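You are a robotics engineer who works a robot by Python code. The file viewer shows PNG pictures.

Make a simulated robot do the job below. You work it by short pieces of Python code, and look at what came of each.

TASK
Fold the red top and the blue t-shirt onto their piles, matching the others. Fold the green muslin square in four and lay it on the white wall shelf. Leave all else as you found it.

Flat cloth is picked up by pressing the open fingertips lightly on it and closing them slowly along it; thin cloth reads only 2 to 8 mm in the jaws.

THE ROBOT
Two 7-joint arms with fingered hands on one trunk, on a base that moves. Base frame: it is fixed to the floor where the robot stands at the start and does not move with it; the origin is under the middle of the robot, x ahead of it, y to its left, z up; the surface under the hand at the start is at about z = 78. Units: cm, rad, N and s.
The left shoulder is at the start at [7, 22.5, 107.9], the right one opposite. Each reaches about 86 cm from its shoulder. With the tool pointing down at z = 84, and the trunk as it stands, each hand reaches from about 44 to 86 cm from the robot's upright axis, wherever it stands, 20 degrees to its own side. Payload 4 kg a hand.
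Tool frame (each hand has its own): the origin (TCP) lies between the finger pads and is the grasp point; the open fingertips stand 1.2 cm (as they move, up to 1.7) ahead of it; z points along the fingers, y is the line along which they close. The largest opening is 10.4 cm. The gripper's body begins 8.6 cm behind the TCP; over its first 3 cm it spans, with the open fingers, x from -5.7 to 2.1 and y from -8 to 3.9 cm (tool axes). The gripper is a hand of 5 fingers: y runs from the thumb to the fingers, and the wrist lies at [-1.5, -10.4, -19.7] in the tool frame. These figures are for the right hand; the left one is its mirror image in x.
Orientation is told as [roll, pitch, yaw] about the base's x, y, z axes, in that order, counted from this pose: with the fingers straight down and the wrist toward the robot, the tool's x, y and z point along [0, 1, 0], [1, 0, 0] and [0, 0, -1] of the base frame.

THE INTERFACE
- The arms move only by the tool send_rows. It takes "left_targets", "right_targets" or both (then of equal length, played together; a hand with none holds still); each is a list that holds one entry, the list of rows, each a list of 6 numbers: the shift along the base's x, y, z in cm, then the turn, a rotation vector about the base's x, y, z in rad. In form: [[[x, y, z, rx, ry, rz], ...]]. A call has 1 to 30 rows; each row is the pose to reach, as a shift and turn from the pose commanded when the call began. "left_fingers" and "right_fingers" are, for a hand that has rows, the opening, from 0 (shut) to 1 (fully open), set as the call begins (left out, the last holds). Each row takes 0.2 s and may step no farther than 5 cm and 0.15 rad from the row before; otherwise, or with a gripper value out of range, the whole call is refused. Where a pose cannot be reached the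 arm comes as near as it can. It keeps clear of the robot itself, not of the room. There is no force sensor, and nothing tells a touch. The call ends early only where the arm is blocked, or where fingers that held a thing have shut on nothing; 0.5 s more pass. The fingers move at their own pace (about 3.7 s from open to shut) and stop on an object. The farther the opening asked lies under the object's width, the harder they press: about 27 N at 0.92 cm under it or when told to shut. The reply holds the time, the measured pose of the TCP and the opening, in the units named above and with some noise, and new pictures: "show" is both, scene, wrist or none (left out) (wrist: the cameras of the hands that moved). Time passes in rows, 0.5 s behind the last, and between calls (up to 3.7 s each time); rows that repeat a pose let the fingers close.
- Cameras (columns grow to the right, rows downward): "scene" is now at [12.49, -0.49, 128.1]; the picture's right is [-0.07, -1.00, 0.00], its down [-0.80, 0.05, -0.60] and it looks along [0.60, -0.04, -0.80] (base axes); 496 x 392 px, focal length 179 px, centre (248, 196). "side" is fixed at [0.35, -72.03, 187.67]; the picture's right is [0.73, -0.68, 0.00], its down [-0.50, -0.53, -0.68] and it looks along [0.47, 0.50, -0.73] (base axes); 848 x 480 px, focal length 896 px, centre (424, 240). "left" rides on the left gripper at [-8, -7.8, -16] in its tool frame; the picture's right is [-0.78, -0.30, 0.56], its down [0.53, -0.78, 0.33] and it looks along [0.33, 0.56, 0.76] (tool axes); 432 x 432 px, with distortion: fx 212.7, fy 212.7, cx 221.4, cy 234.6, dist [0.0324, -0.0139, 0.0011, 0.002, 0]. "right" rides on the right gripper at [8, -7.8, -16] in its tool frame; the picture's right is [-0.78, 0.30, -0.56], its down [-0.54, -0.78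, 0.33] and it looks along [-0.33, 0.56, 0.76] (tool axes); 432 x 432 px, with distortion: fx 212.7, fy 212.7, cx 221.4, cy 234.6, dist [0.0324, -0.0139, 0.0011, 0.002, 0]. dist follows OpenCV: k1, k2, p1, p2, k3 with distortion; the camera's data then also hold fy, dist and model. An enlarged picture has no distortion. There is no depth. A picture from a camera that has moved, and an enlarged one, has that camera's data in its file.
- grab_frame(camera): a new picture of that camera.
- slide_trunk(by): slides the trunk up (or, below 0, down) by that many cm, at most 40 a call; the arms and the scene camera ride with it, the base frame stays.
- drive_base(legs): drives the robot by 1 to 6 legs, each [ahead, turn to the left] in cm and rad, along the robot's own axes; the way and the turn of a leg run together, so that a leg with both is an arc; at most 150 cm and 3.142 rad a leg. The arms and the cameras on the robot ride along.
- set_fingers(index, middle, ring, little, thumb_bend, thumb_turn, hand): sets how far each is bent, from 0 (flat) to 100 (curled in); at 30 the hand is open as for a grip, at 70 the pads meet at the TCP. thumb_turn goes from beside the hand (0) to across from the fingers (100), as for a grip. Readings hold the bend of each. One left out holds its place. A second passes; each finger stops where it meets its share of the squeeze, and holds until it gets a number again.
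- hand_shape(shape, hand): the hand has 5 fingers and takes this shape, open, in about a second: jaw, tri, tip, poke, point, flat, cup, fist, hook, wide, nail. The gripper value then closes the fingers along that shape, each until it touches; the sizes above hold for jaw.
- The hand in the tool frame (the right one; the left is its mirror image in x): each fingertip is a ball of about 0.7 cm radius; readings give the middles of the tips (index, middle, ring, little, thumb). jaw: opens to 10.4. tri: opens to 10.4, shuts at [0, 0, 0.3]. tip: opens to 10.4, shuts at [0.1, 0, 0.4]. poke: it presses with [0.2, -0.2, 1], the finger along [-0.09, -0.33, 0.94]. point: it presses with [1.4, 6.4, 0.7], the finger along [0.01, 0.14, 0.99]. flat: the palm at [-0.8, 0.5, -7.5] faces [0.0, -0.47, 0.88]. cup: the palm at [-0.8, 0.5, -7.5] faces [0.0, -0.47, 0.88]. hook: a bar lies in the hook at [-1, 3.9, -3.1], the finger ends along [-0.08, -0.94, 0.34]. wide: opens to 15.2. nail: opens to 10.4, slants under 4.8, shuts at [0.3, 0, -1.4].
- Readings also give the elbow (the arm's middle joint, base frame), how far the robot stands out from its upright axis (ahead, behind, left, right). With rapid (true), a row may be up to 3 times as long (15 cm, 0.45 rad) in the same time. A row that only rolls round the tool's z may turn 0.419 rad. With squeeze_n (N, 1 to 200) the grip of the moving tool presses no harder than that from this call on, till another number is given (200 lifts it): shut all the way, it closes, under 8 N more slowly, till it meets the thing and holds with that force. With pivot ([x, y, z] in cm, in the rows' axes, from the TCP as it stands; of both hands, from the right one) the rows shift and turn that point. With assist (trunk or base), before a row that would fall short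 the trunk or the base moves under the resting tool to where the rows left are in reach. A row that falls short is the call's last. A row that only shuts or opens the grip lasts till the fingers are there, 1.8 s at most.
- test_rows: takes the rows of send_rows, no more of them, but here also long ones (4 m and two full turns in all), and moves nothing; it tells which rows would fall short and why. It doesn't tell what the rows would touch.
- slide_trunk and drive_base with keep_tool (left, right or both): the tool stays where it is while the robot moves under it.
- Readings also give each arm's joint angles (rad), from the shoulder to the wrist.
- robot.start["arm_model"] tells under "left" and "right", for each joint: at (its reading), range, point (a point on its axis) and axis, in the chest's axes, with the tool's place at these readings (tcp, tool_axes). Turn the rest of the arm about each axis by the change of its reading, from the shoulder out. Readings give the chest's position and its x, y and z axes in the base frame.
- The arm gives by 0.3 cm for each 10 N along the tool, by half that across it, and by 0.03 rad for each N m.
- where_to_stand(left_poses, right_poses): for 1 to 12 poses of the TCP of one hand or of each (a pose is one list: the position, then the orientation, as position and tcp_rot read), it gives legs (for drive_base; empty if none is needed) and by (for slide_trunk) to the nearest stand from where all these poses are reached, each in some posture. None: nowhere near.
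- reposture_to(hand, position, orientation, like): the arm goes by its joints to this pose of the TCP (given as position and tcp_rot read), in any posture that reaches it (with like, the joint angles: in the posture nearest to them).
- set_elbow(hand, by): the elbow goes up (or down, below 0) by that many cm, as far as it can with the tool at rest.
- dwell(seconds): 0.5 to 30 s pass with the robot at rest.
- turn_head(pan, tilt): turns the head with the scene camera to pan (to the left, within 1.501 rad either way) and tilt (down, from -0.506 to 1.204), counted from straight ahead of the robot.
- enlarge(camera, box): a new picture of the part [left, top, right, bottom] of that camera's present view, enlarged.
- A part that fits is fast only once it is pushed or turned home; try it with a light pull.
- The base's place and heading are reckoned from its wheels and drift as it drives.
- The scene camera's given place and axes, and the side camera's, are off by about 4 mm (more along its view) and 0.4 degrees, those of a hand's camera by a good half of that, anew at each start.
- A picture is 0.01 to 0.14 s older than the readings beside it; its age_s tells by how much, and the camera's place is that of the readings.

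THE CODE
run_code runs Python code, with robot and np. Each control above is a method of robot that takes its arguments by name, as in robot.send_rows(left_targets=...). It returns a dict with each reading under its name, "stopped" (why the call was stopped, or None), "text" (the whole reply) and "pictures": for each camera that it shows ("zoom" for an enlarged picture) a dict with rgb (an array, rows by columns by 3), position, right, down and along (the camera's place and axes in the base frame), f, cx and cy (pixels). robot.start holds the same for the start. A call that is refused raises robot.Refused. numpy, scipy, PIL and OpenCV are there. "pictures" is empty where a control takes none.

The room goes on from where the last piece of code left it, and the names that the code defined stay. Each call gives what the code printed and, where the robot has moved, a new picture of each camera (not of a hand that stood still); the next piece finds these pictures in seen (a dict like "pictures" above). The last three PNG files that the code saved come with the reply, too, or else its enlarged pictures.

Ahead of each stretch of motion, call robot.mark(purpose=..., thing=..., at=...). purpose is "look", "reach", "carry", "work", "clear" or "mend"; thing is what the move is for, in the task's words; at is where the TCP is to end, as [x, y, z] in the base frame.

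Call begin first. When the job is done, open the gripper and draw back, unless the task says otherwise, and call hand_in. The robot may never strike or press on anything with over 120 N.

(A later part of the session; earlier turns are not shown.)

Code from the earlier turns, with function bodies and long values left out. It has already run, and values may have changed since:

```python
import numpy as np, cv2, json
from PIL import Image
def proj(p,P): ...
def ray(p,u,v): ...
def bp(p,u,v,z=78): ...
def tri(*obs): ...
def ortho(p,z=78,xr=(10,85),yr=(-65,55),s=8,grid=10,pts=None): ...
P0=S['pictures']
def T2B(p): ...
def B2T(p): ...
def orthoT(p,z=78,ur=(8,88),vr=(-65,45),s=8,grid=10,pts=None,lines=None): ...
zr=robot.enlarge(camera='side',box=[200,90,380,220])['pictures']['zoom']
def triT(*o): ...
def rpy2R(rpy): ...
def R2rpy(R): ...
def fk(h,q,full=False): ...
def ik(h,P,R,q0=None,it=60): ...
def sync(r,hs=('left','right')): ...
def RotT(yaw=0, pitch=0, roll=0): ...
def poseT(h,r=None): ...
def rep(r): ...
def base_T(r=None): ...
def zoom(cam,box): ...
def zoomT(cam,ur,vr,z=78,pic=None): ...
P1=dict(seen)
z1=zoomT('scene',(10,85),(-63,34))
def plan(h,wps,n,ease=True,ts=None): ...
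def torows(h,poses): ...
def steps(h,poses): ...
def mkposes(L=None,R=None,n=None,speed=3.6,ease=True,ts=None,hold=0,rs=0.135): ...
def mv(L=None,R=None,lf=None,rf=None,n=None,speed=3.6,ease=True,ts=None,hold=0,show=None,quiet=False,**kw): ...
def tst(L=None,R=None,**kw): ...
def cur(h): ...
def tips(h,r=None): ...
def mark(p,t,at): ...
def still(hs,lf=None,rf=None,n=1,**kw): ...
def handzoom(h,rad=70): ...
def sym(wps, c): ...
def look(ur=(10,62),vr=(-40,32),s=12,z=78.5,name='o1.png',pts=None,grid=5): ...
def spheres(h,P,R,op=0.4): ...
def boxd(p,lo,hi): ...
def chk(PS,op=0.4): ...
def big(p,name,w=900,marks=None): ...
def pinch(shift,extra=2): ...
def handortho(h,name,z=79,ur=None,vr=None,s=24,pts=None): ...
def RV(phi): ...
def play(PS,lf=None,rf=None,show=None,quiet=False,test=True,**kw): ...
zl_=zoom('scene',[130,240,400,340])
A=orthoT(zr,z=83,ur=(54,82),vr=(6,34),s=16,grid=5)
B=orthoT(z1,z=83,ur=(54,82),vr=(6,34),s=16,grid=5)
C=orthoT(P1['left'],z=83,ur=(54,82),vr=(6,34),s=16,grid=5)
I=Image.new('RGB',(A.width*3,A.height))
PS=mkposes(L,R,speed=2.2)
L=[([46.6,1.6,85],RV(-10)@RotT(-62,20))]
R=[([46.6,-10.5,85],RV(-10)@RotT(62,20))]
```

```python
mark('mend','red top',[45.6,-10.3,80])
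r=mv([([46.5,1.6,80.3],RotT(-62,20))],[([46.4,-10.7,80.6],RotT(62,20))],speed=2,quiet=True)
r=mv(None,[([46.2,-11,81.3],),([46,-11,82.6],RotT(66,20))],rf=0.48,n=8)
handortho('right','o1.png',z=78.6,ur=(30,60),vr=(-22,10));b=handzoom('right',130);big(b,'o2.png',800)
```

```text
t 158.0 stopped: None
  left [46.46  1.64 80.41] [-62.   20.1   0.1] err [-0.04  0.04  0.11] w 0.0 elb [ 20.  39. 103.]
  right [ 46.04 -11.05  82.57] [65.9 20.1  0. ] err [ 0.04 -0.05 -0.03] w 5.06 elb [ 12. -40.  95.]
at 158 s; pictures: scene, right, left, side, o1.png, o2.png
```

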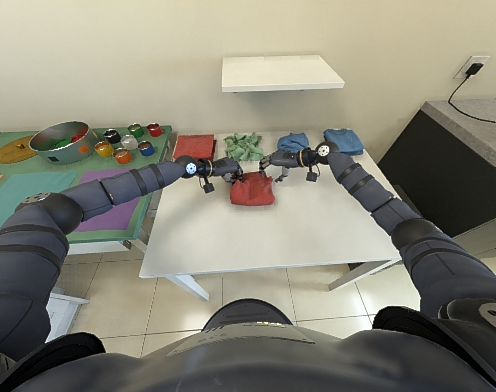

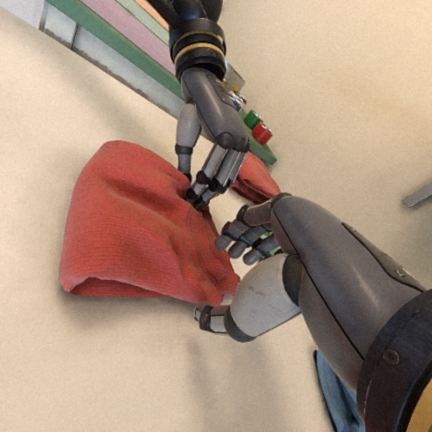

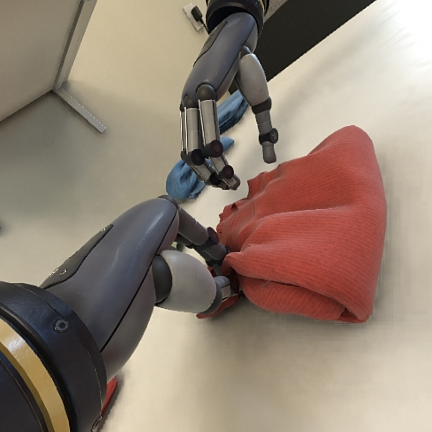

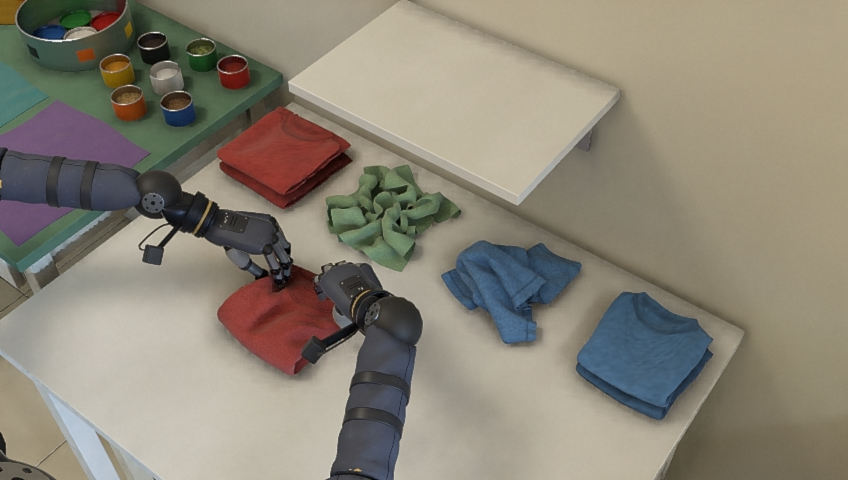

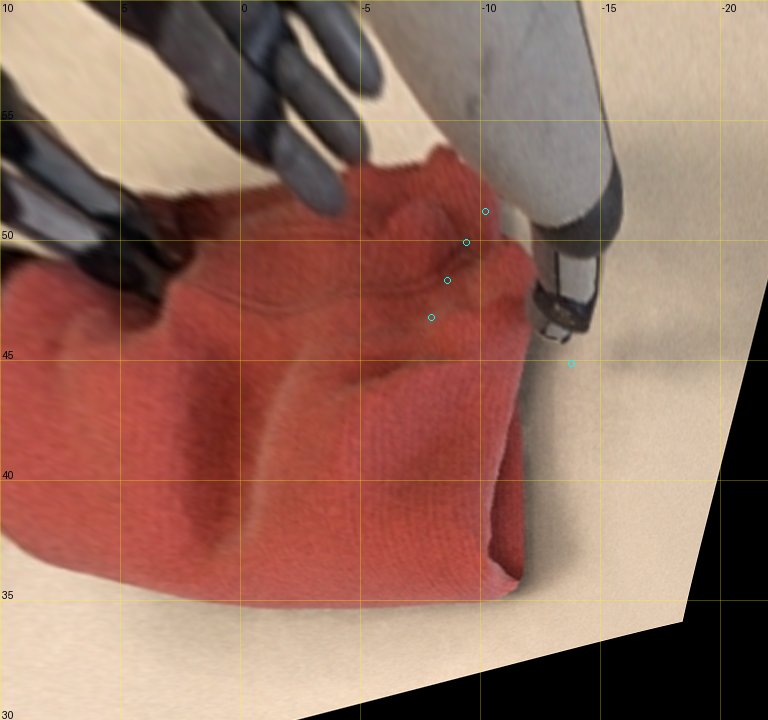

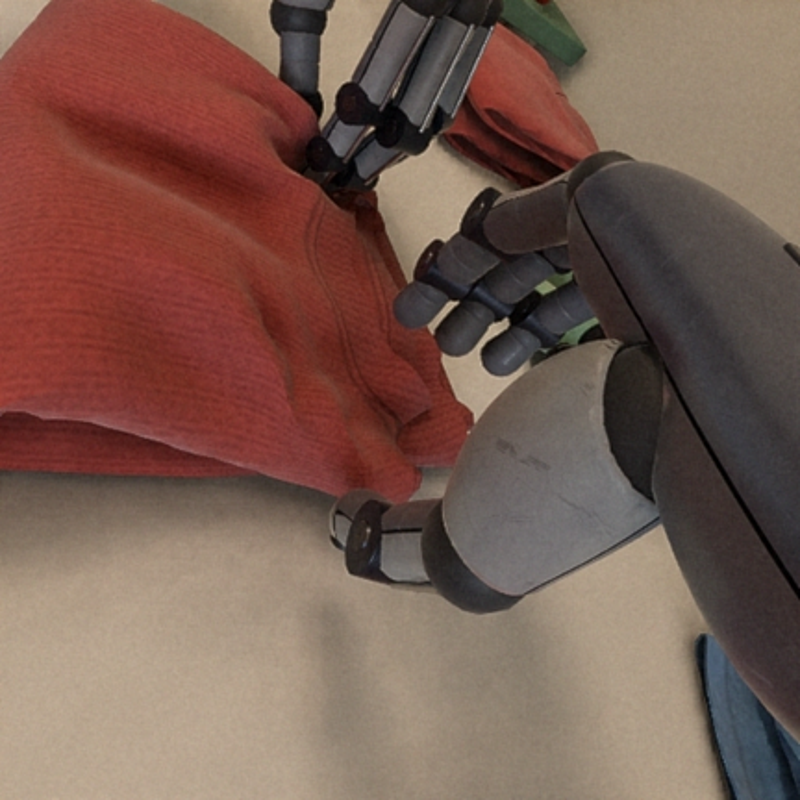

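```python
r=mv(None,[([45.6,-10.8,80.1],)],n=3,quiet=True)
r=pinch({'right':[0.9,2.4,-0.85]})
mark('carry','red top',[73.5,15,85])
L=[([46.7,1.8,86],RV(-10)@RotT(-62,20))];R=[([46.7,-8.8,86],RV(-10)@RotT(64,20))]
PS=mkposes(L,R,speed=2);chk(PS,0)
r=play(PS)
a=handzoom('left',130);b=handzoom('right',130)
```

```text
t 161.6 stopped: None
  left [46.4   1.63 80.44] [-62.   20.1   0.2] err [-0.1   0.03  0.14] w 0.0 elb [ 20.  39. 103.]
  right [46.64 -8.45 79.72] [65.8 20.4 -0.1] err [ 0.14 -0.05  0.47] w 0.0 elb [ 13. -37.  93.]
clear: hands 4.5 shelf 14.1 table(body) 3.5 wall 31.5
t 162.8 stopped: None
  left [46.59  1.82 86.08] [-65.4  24.5   9.5] err [-0.11  0.02  0.08] w 0.0 elb [ 19.  42. 106.]
  right [46.72 -8.78 86.06] [ 67.8  24.2 -10. ] err [0.02 0.02 0.06] w 0.0 elb [ 12. -40.  95.]
at 163 s; pictures: scene, right, left, side, 233_zoom.png, 235_zoom.png
```

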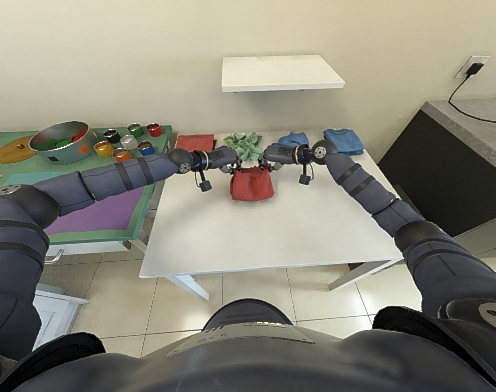

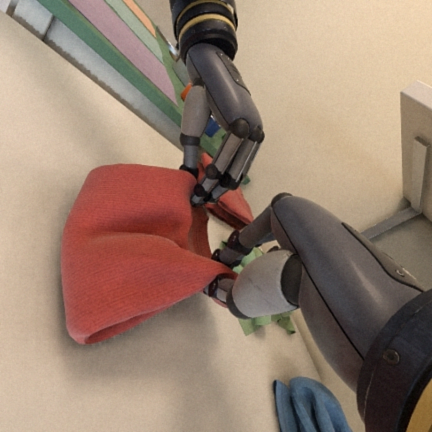

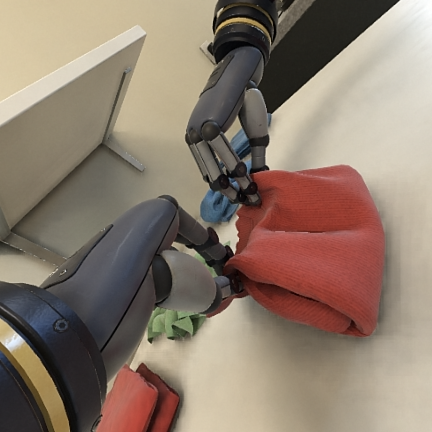

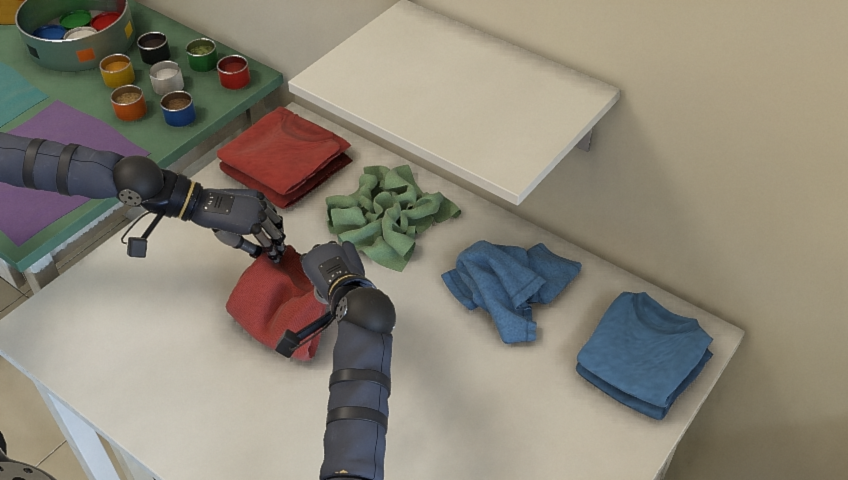

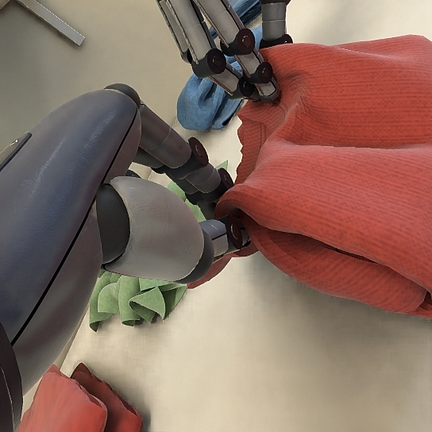

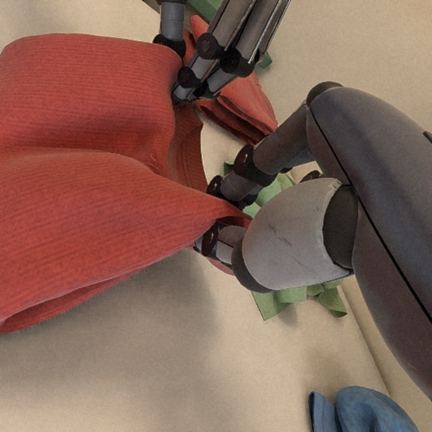

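```python
L=[([46.7,6,92],RV(-22)@RotT(-62,20)),([46,11.3,96.5],RV(-32)@RotT(-62,20))];R=[([46.7,-5.4,92],RV(-22)@RotT(64,20)),([46,-0.2,96.5],RV(-32)@RotT(64,20))]
PS=mkposes(L,R,speed=2.6);chk(PS,0)
r=play(PS)
r=robot.drive_base(legs=[[10,0.16]]);sync(r);rep(r);print(base_T())
zz=look(ur=(40,85),vr=(-15,40),s=14,z=78)
```

```text
clear: hands 5.1 shelf 10.6 table(body) 9.4 wall 32.2
t 167.5 stopped: None
  left [46.04 11.33 96.5 ] [-76.9  31.6  33.3] err [0.04 0.03 0.  ] w 0.0 elb [ 12.  50. 109.]
  right [46.03 -0.19 96.46] [ 78.8  30.5 -33.7] err [ 0.03  0.01 -0.04] w 0.0 elb [ 14. -37.  94.]
t 169.2 stopped: None
  left [53.53 21.3  96.54] [-67.8  31.6  33.3] err [-0.  0.  0.] w 0.0 elb [ 14.  54. 109.]
  right [55.44  9.91 96.5 ] [ 87.8  30.5 -33.7] err [-0. -0.  0.] w 0.0 elb [ 30. -32.  94.]
(array([-4.25,  1.84]), np.float64(9.08), 113.86)
at 169 s; pictures: scene, right, left, side, o1.png
```

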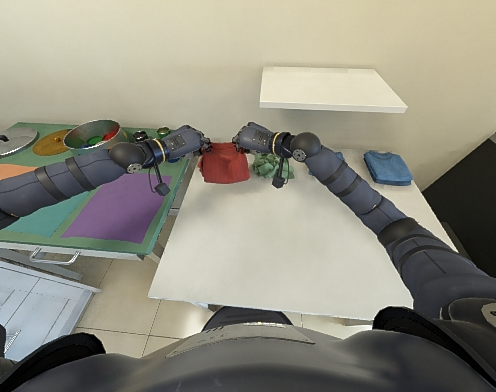

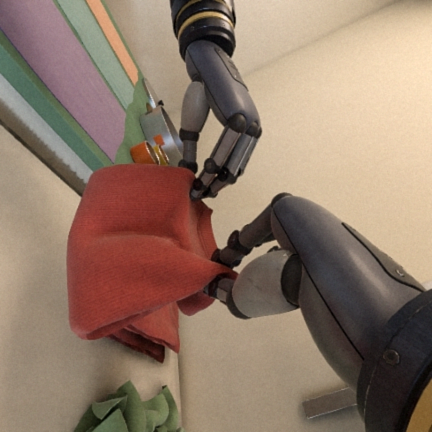

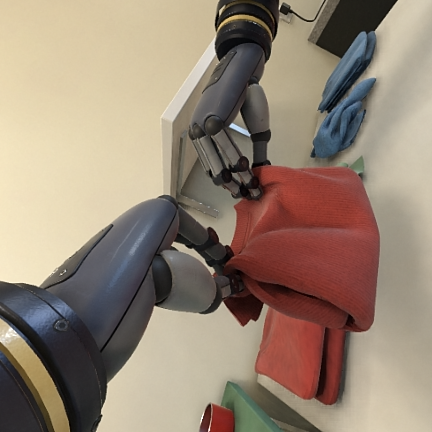

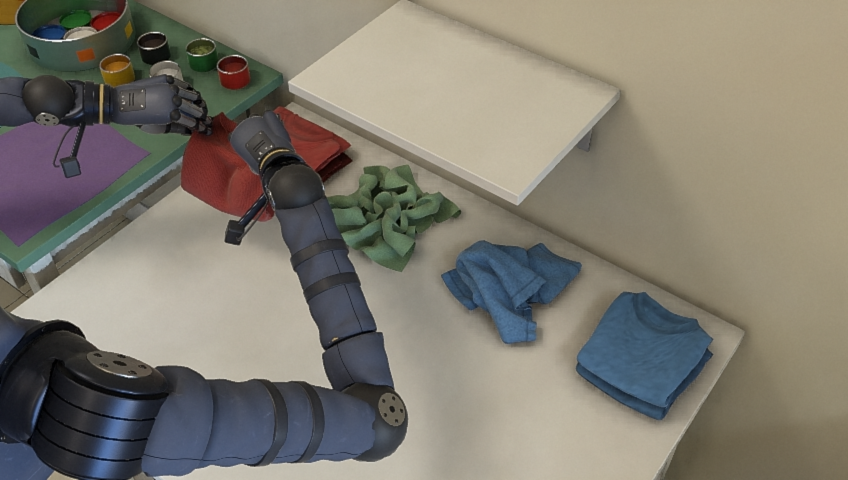

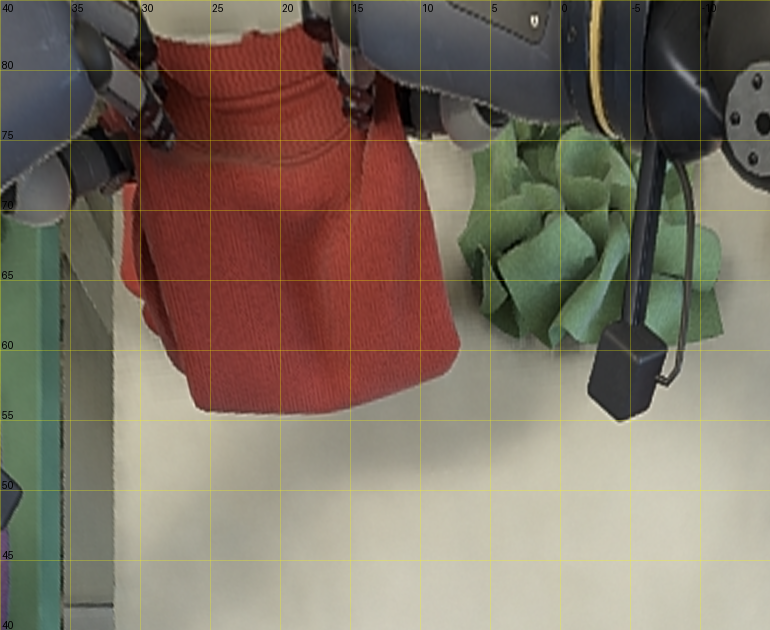

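```python
def pair(wps,vL,vR,RL,RR):
    return [([u,vL,z],RV(p)@RL) for u,z,p in wps],[([u,vR,z],RV(p)@RR) for u,z,p in wps]
RL_,RR_=RotT(-62,20),RotT(64,20)
L,R=pair([(62,97,-32),(64,94.3,-30),(68.3,90.5,-24)],26.9,15.4,RL_,RR_)
L2,R2=pair([(71.8,85.2,-12)],26.9,15.4,RL_,RR_)
tst(L+L2,R+R2);chk(mkposes(L+L2,R+R2),0)
PS=mkposes(L,R,speed=2.2)
r=play(PS)
d=zoom('side',[170,60,400,240]);big(d,'o2.png',848)
zz=look(ur=(45,85),vr=(0,40),s=16,z=83)
```

```text
10 rows: left hand would fall short: row 9, 10 (row 9: the arm is stretched; short by 2.2 cm and 0.07 rad; no clear posture reaches the last pose from here; it does with the base 10.0 cm ahead and 0.0 to the left; it does with the tool turned by [0.262, -0.401, 0.227] rad about the base axes; with assist the robot looks for a place from which the rows are in reach)
clear: hands 5.6 shelf 1.1 table(body) 7.7 wall 7.1
t 173.8 stopped: None
  left [68.36 26.9  90.4 ] [-72.4  29.6  24.2] err [ 0.06 -0.   -0.1 ] w 0.0 elb [ 27.  42. 112.]
  right [68.42 15.37 90.47] [ 74.6  28.7 -25. ] err [ 0.12 -0.03 -0.03] w 0.0 elb [ 34. -21.  96.]
at 174 s; pictures: scene, right, left, side, o2.png, o1.png
```

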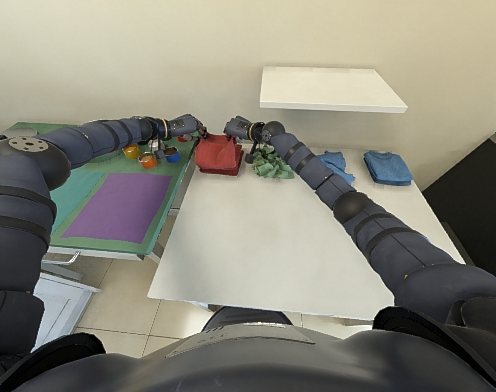

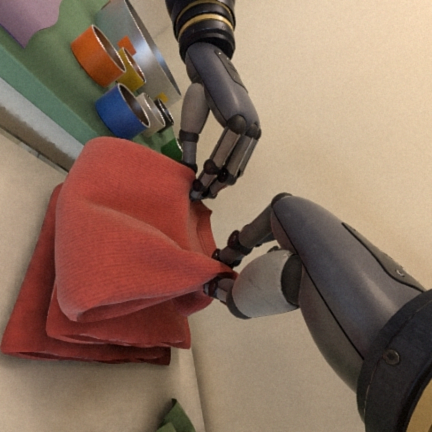

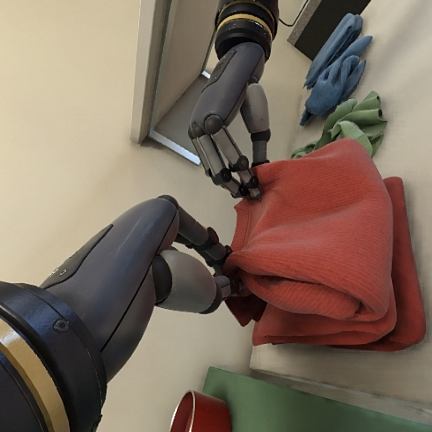

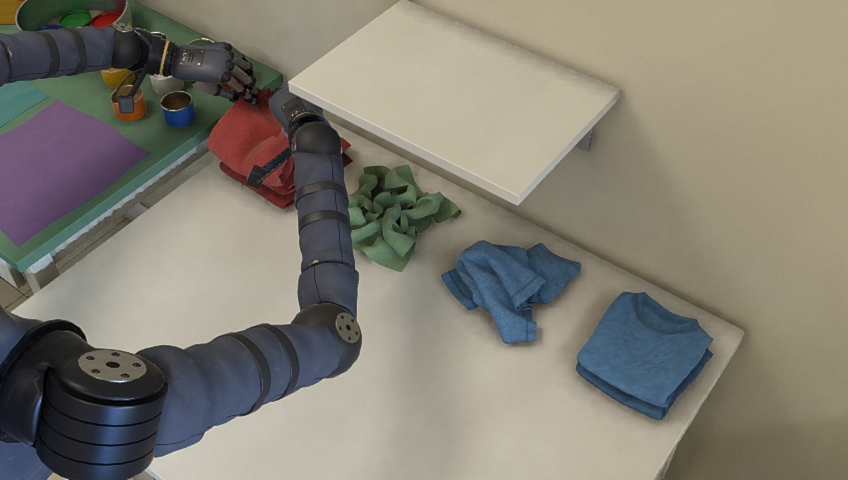

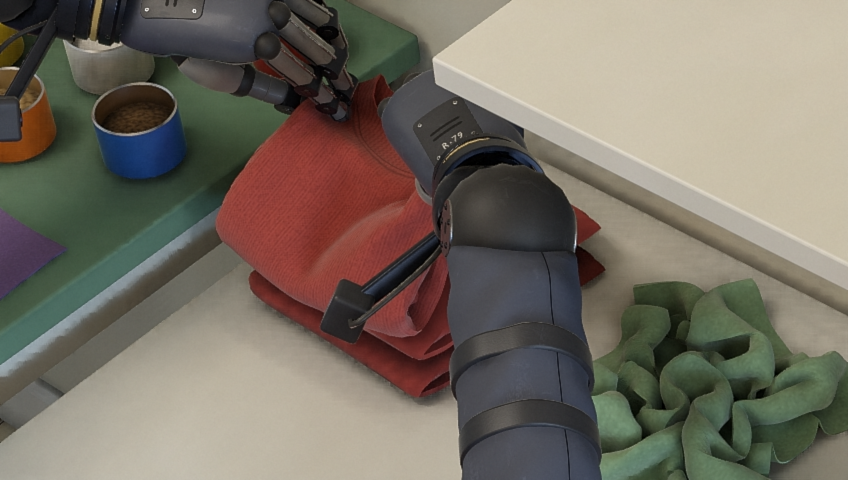

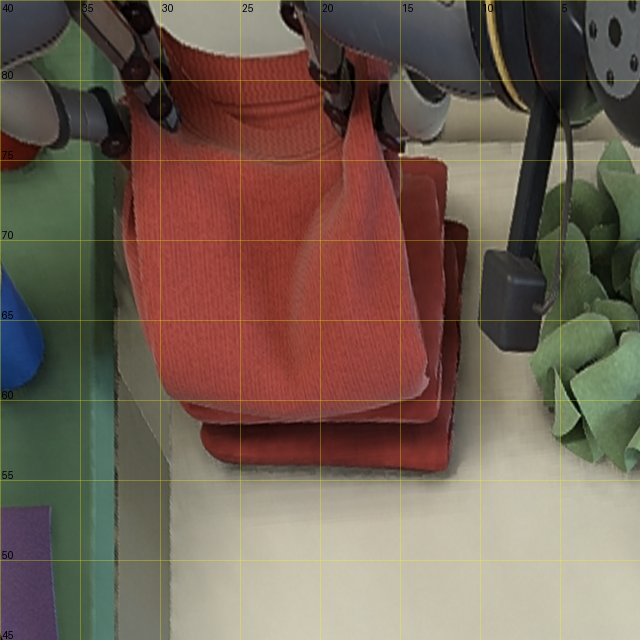

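```python
L=[([71.6,26.6,85.0],RV(-20)@RotT(-52,20))];R=[([71.6,14.9,85.0],RV(-18)@RotT(60,20))]
PS=mkposes(L,R,speed=2.0);chk(PS,0.3)
r=play(PS)
d=zoom('side',[170,60,400,240]);big(d,'o2.png',848)
zz=look(ur=(45,85),vr=(0,40),s=16,z=84)
```

```text
clear: hands 4.4 shelf 2.4 table(body) 6.5 wall 7.4
t 175.4 stopped: None
  left [71.54 26.58 85.27] [-60.1  31.4  18.5] err [-0.06 -0.02  0.27] w 0.0 elb [ 29.  37. 107.]
  right [71.52 14.95 85.12] [ 67.2  28.2 -17.7] err [-0.08  0.05  0.12] w 0.0 elb [ 35. -17.  97.]
at 176 s; pictures: scene, right, left, side, o2.png, o1.png
```

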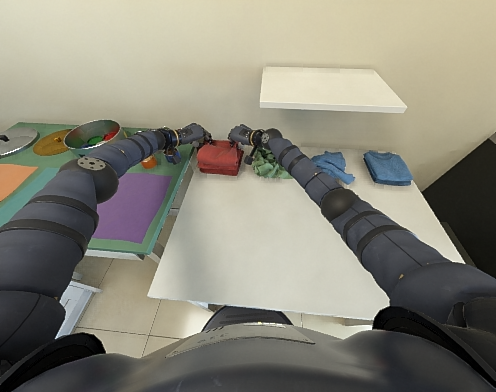

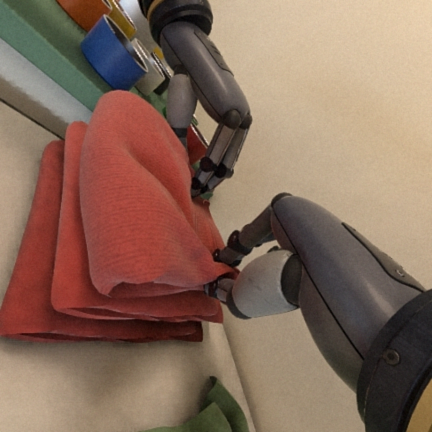

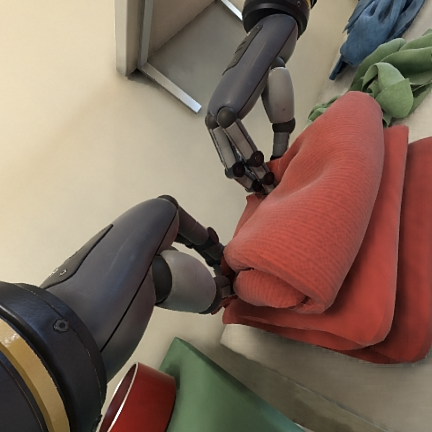

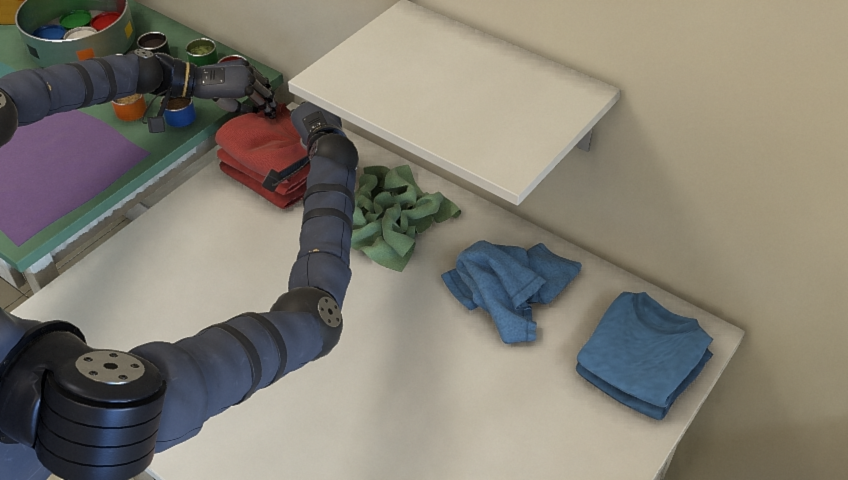

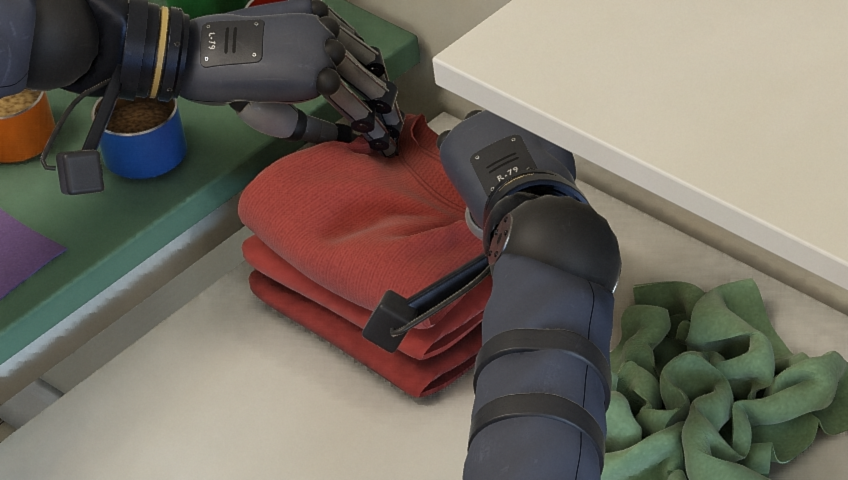

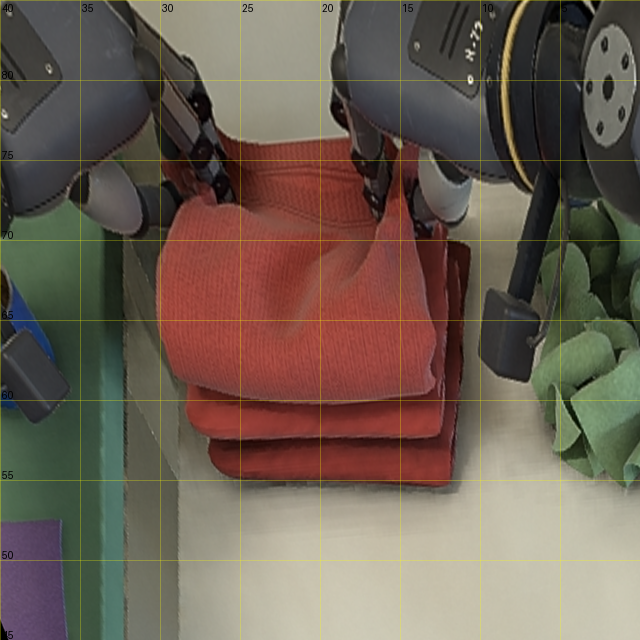

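```python
mark('clear','red top',[52,4,92])
L=[([71.2,27.9,86.2],)];R=[([71.2,13.5,86.0],)]
r=mv(L,R,lf=0.34,rf=0.34,n=6,ease=False,quiet=True)
L=[([70,30.8,87.2],),([63,33,91],),([50,30,93],RotT(-45,20))];R=[([70,10.6,87],),([63,7.5,90],),([50,0,92],RotT(45,20))]
PS=mkposes(L,R,speed=3,ts=[1,2,3.3]);chk(PS,0.35)
r=play(PS)
d=zoom('side',[190,70,400,230]);big(d,'o2.png',848)
zz=look(ur=(45,85),vr=(0,40),s=16,z=85)
```

```text
clear: hands 7.7 shelf 2.6 table(body) 7.6 wall 7.7
t 181.2 stopped: None
  left [50.11 30.06 92.91] [-45.   20.1   0. ] err [ 0.11  0.06 -0.09] w 3.66 elb [ 14.  53. 123.]
  right [ 5.009e+01 -1.000e-02  9.194e+01] [44.8 20.3 -0. ] err [ 0.09 -0.01 -0.06] w 3.45 elb [ 25. -36.  92.]
at 181 s; pictures: scene, right, left, side, o2.png, o1.png
```

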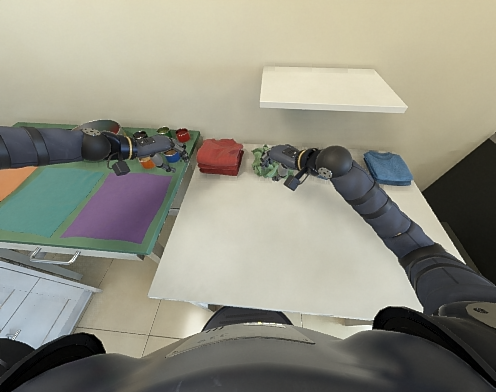

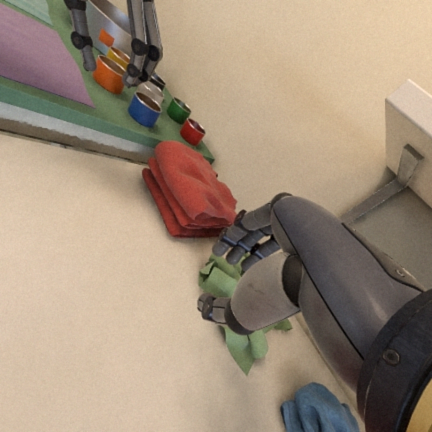

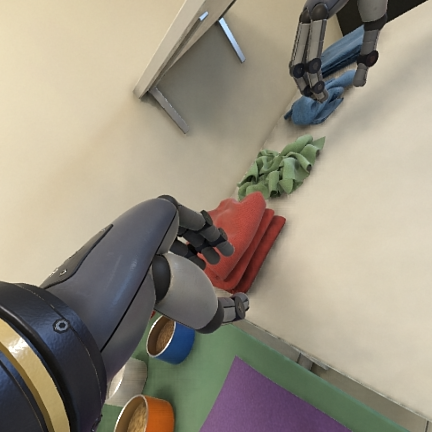

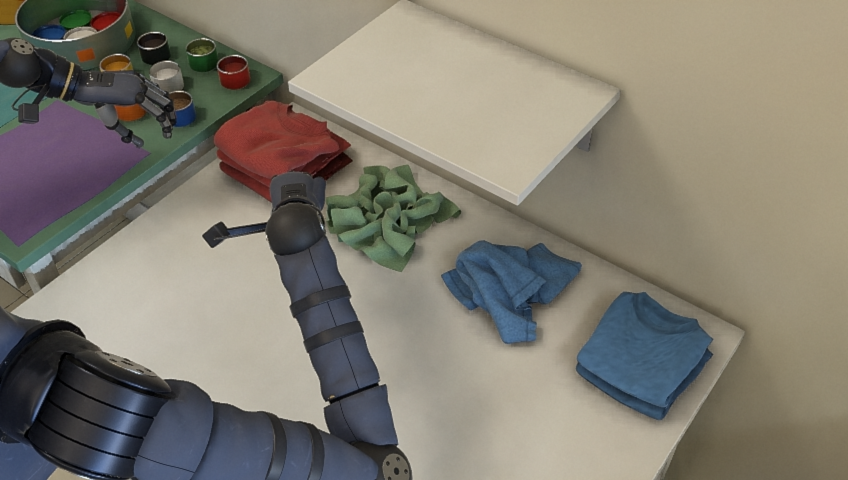

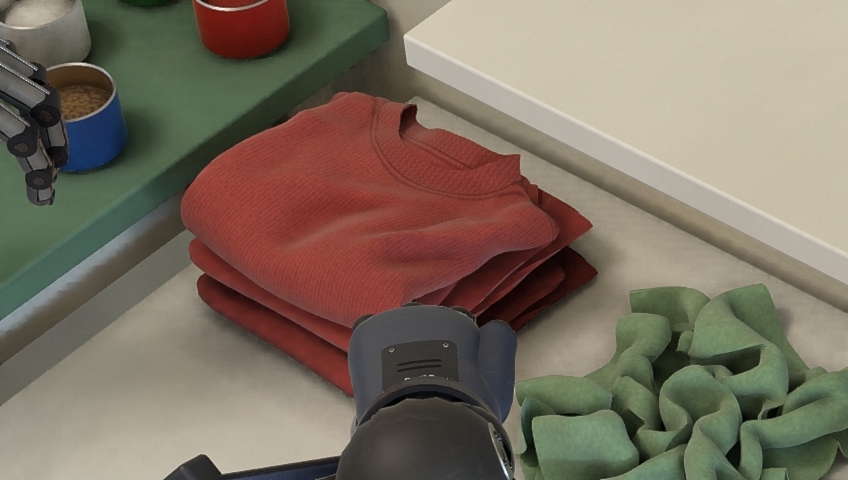

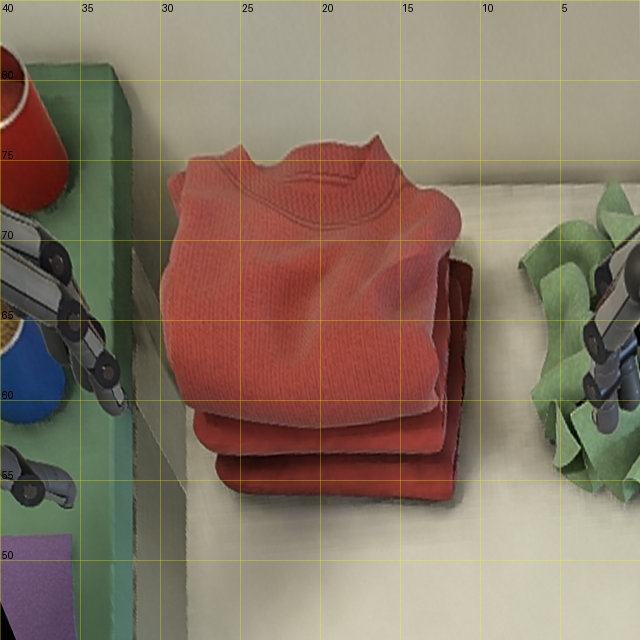

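```python
ds=zoom('side',[435,228,590,352]);big(ds,'o1.png',1100)
es=zoom('scene',[300,140,380,200]);big(es,'o2.png',900)
pr=P0['right'];I=Image.fromarray(pr['rgb'][80:225,90:235]).resize((870,870),Image.BICUBIC);I.save('o3.png')
```

```text
at 181 s; pictures: o1.png, o2.png, o3.png
```

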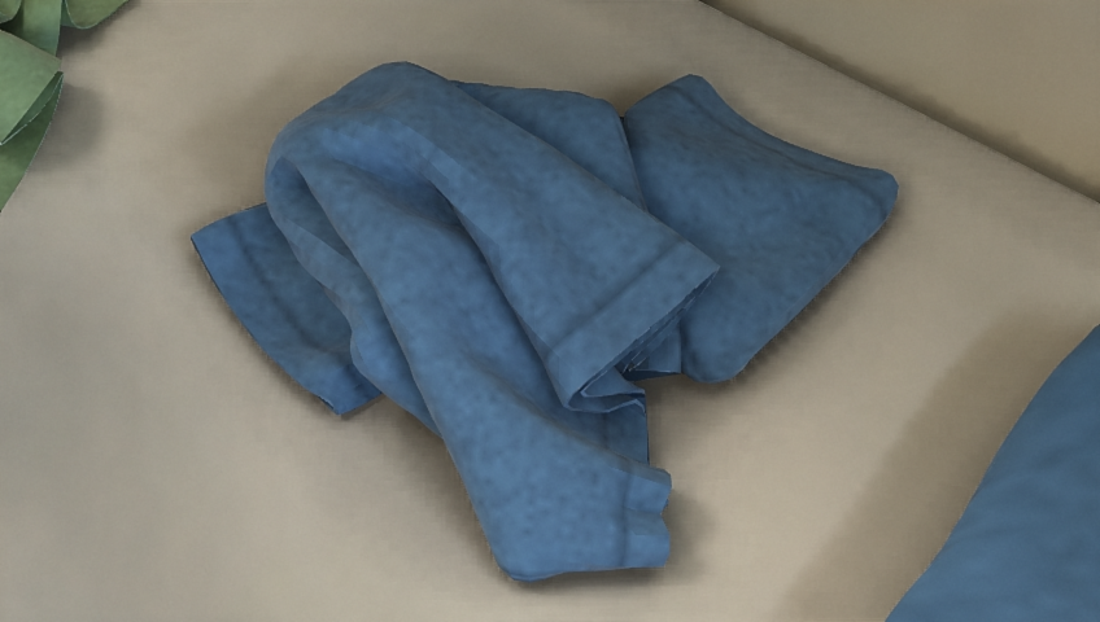

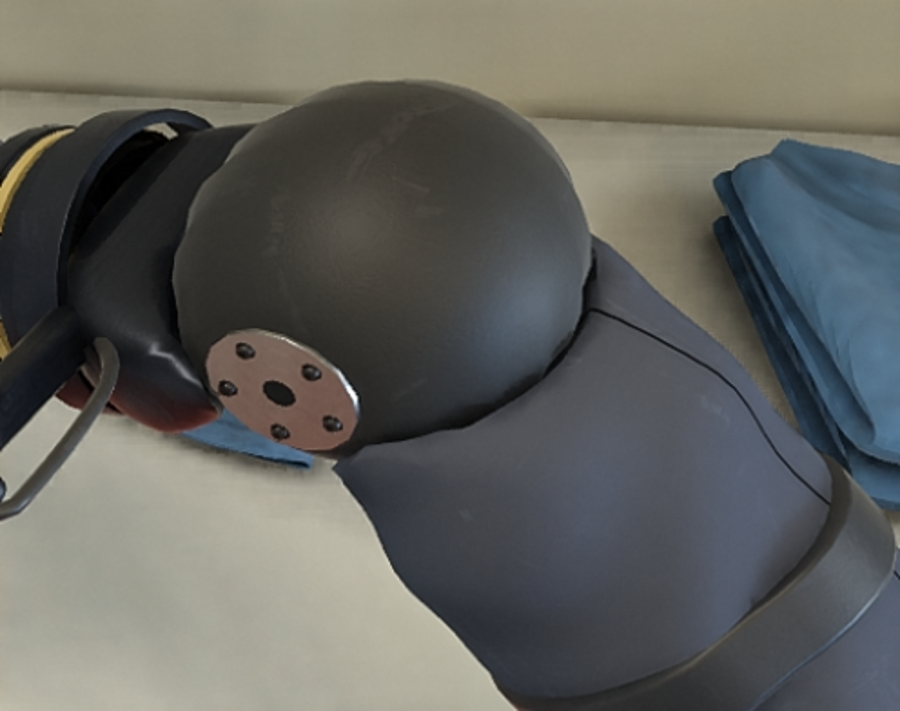

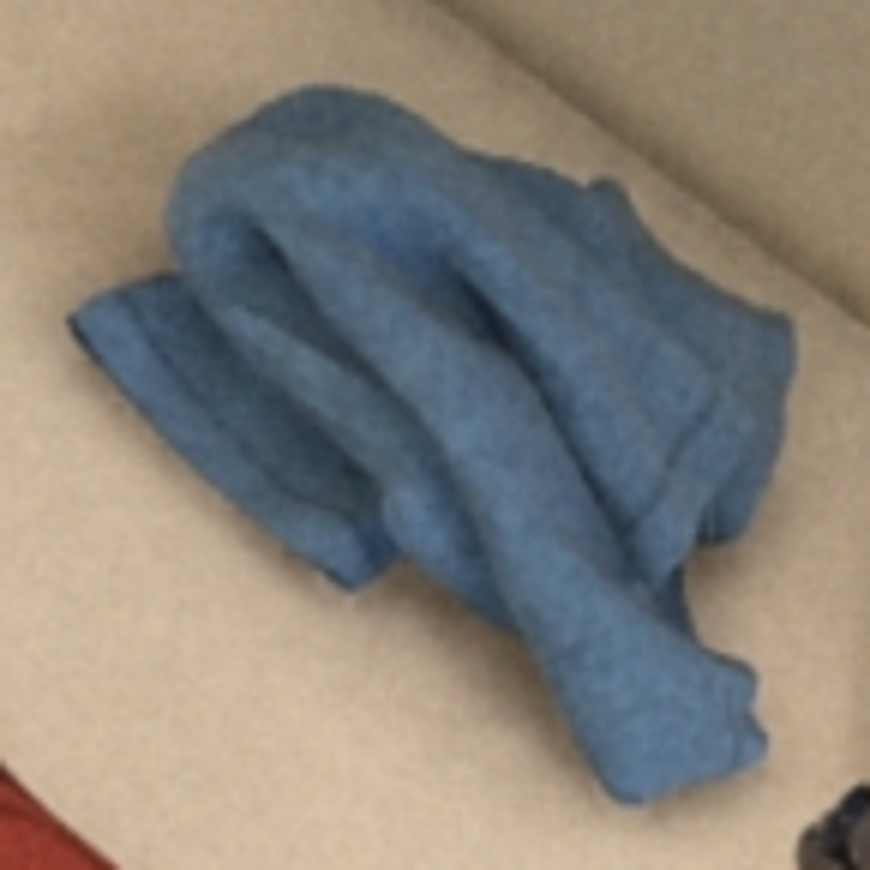

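```python
def simlegs(legs,st=None):
    (u,v),hd,_=st or base_T();hd=np.radians(hd)
    for d,t in legs:
        for i in range(50):
            hd+=t/100;u+=d/50*np.cos(hd);v+=d/50*np.sin(hd);hd+=t/100
    return round(u,1),round(v,1),round(np.degrees(hd),1)
legs=[[-2,1.0],[-18.5,0],[-2,-1.158]]
print(simlegs(legs))
mark('reach','blue t-shirt',[61,-33,80])
r=robot.drive_base(legs=legs);sync(r);rep(r);print(base_T())
zz=look(ur=(10,85),vr=(-63,34),s=9,z=78.2)
```

```text
(np.float64(-14.8), np.float64(-17.3), np.float64(0.0))
t 188.2 stopped: None
  left [43.54  1.73 92.91] [-54.1  20.1  -0.1] err [-0.  0.  0.] w 3.66 elb [ 12.  30. 123.]
  right [ 38.84 -27.93  91.97] [35.9 20.2 -0.1] err [-0. -0.  0.] w 3.45 elb [  8. -59.  92.]
(array([-14.78, -17.99]), np.float64(-0.26), 113.85)
at 188 s; pictures: scene, right, left, side, o1.png
```

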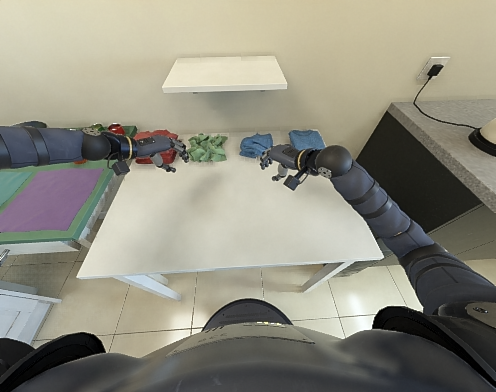

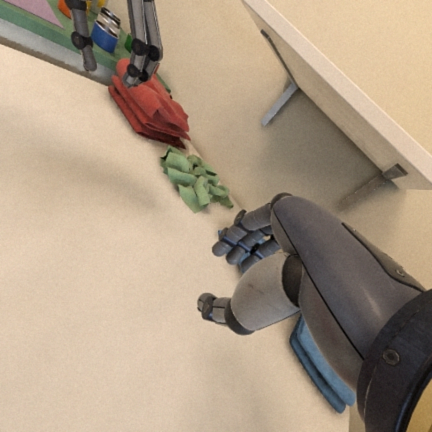

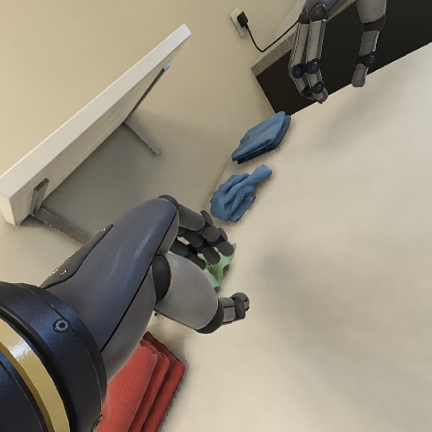

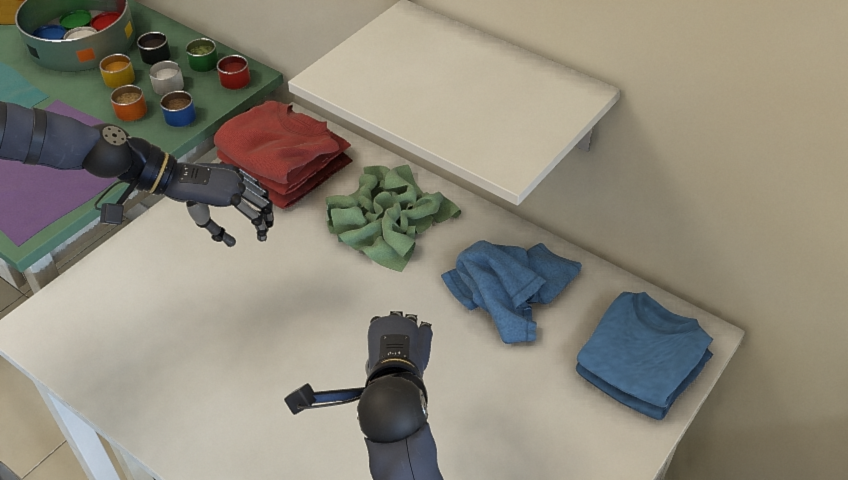

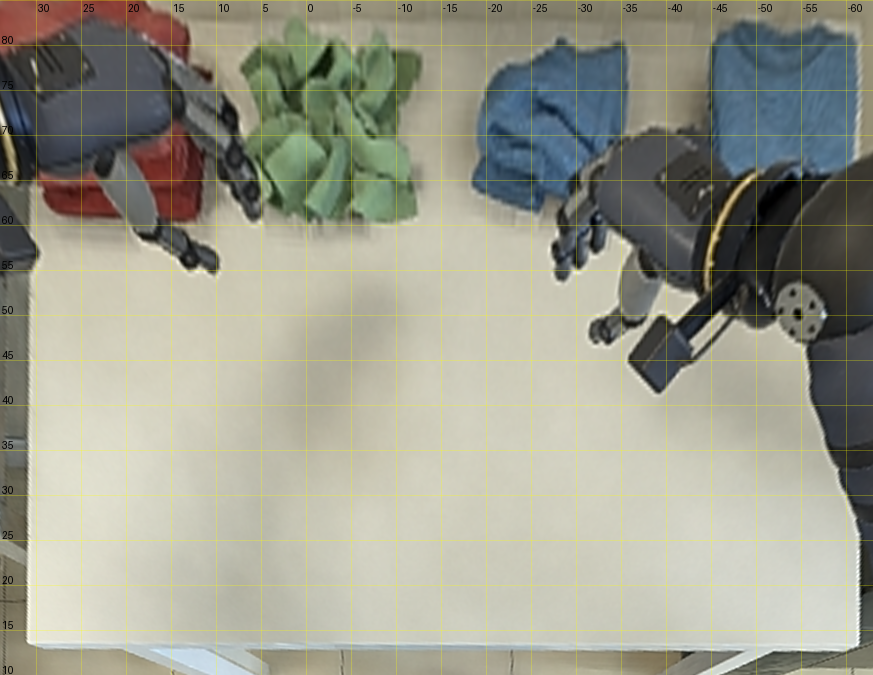

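```python
k=848/1100
for n,(p,q) in {'A':((668,565),(765,750)),'A2':((670,478),(752,675)),'elbow':((512,578),(625,800)),'B?':((718,268),(765,415)),'sl1':((192,237),(68,322)),'sl2':((342,414),(352,590)),'c1':((692,75),(605,180)),'c2':((895,178),(790,318)),'sh':((715,381),(720,545)),'top':((400,62),(325,86))}.items():
    print(n,triT((ds,p[0]*k,p[1]*k),(pr,q[0]/6+90,q[1]/6+80)))
orthoT(ds,z=79.5,ur=(55,85),vr=(-42,-12),s=28,grid=5).save('o1.png')
```

```text
A (array([ 62.02, -36.32,  79.76]), [0.04, 0.04])
A2 (array([ 63.8 , -35.07,  80.65]), [0.29, 0.29])
elbow (array([ 58.73, -32.87,  79.63]), [0.12, 0.12])
B? (array([ 70.13, -32.69,  82.85]), [0.17, 0.17])
sl1 (array([ 63.51, -17.71,  79.81]), [0.31, 0.31])
sl2 (array([ 61.04, -25.14,  79.16]), [0.19, 0.19])
c1 (array([ 78.71, -26.83,  80.12]), [0.31, 0.31])
c2 (array([ 79.39, -34.05,  79.51]), [0.19, 0.19])
sh (array([ 68.85, -33.74,  79.28]), [0.27, 0.27])
top (array([ 72.05, -19.79,  82.03]), [0.25, 0.25])
at 188 s; pictures: o1.png
```

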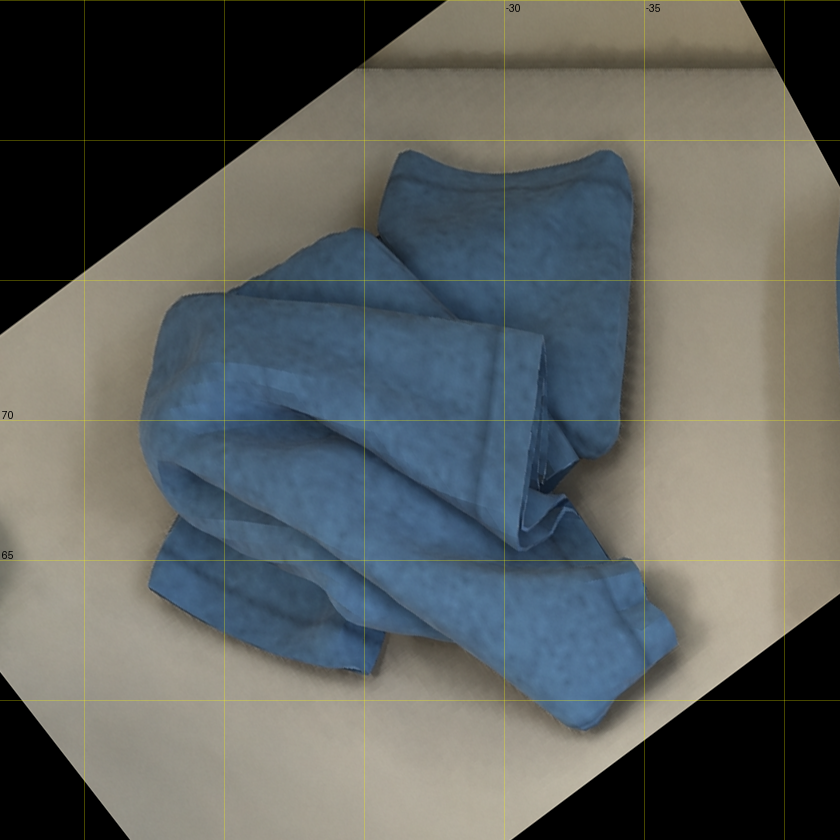

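```python
mark('reach','blue t-shirt',[61.5,-34.9,79.6])
R=[([55,-34,86.5],RotT(43,14)),([61.3,-35,82.8],RotT(45,12))]
L=[([38,4,94],RotT(-58,25)),([35,5,95],RotT(-60,30))]
PS=mkposes(L,R,speed=3,ts=[2,3]);chk(PS,0.3)
r=play(PS,0.45,0.3)
handortho('right','o1.png',z=79.3,s=26)
```

```text
clear: hands 24.0 shelf 8.9 table(body) 5.9 wall 15.9
t 191.7 stopped: None
  left [35.05  5.05 95.02] [-59.9  29.7   0.1] err [0.05 0.05 0.02] w 4.62 elb [  1.  37. 116.]
  right [ 61.33 -35.02  82.76] [45.  12.2 -0. ] err [ 0.03 -0.02 -0.04] w 3.1 elb [ 21. -49. 100.]
at 192 s; pictures: scene, right, left, side, o1.png
```

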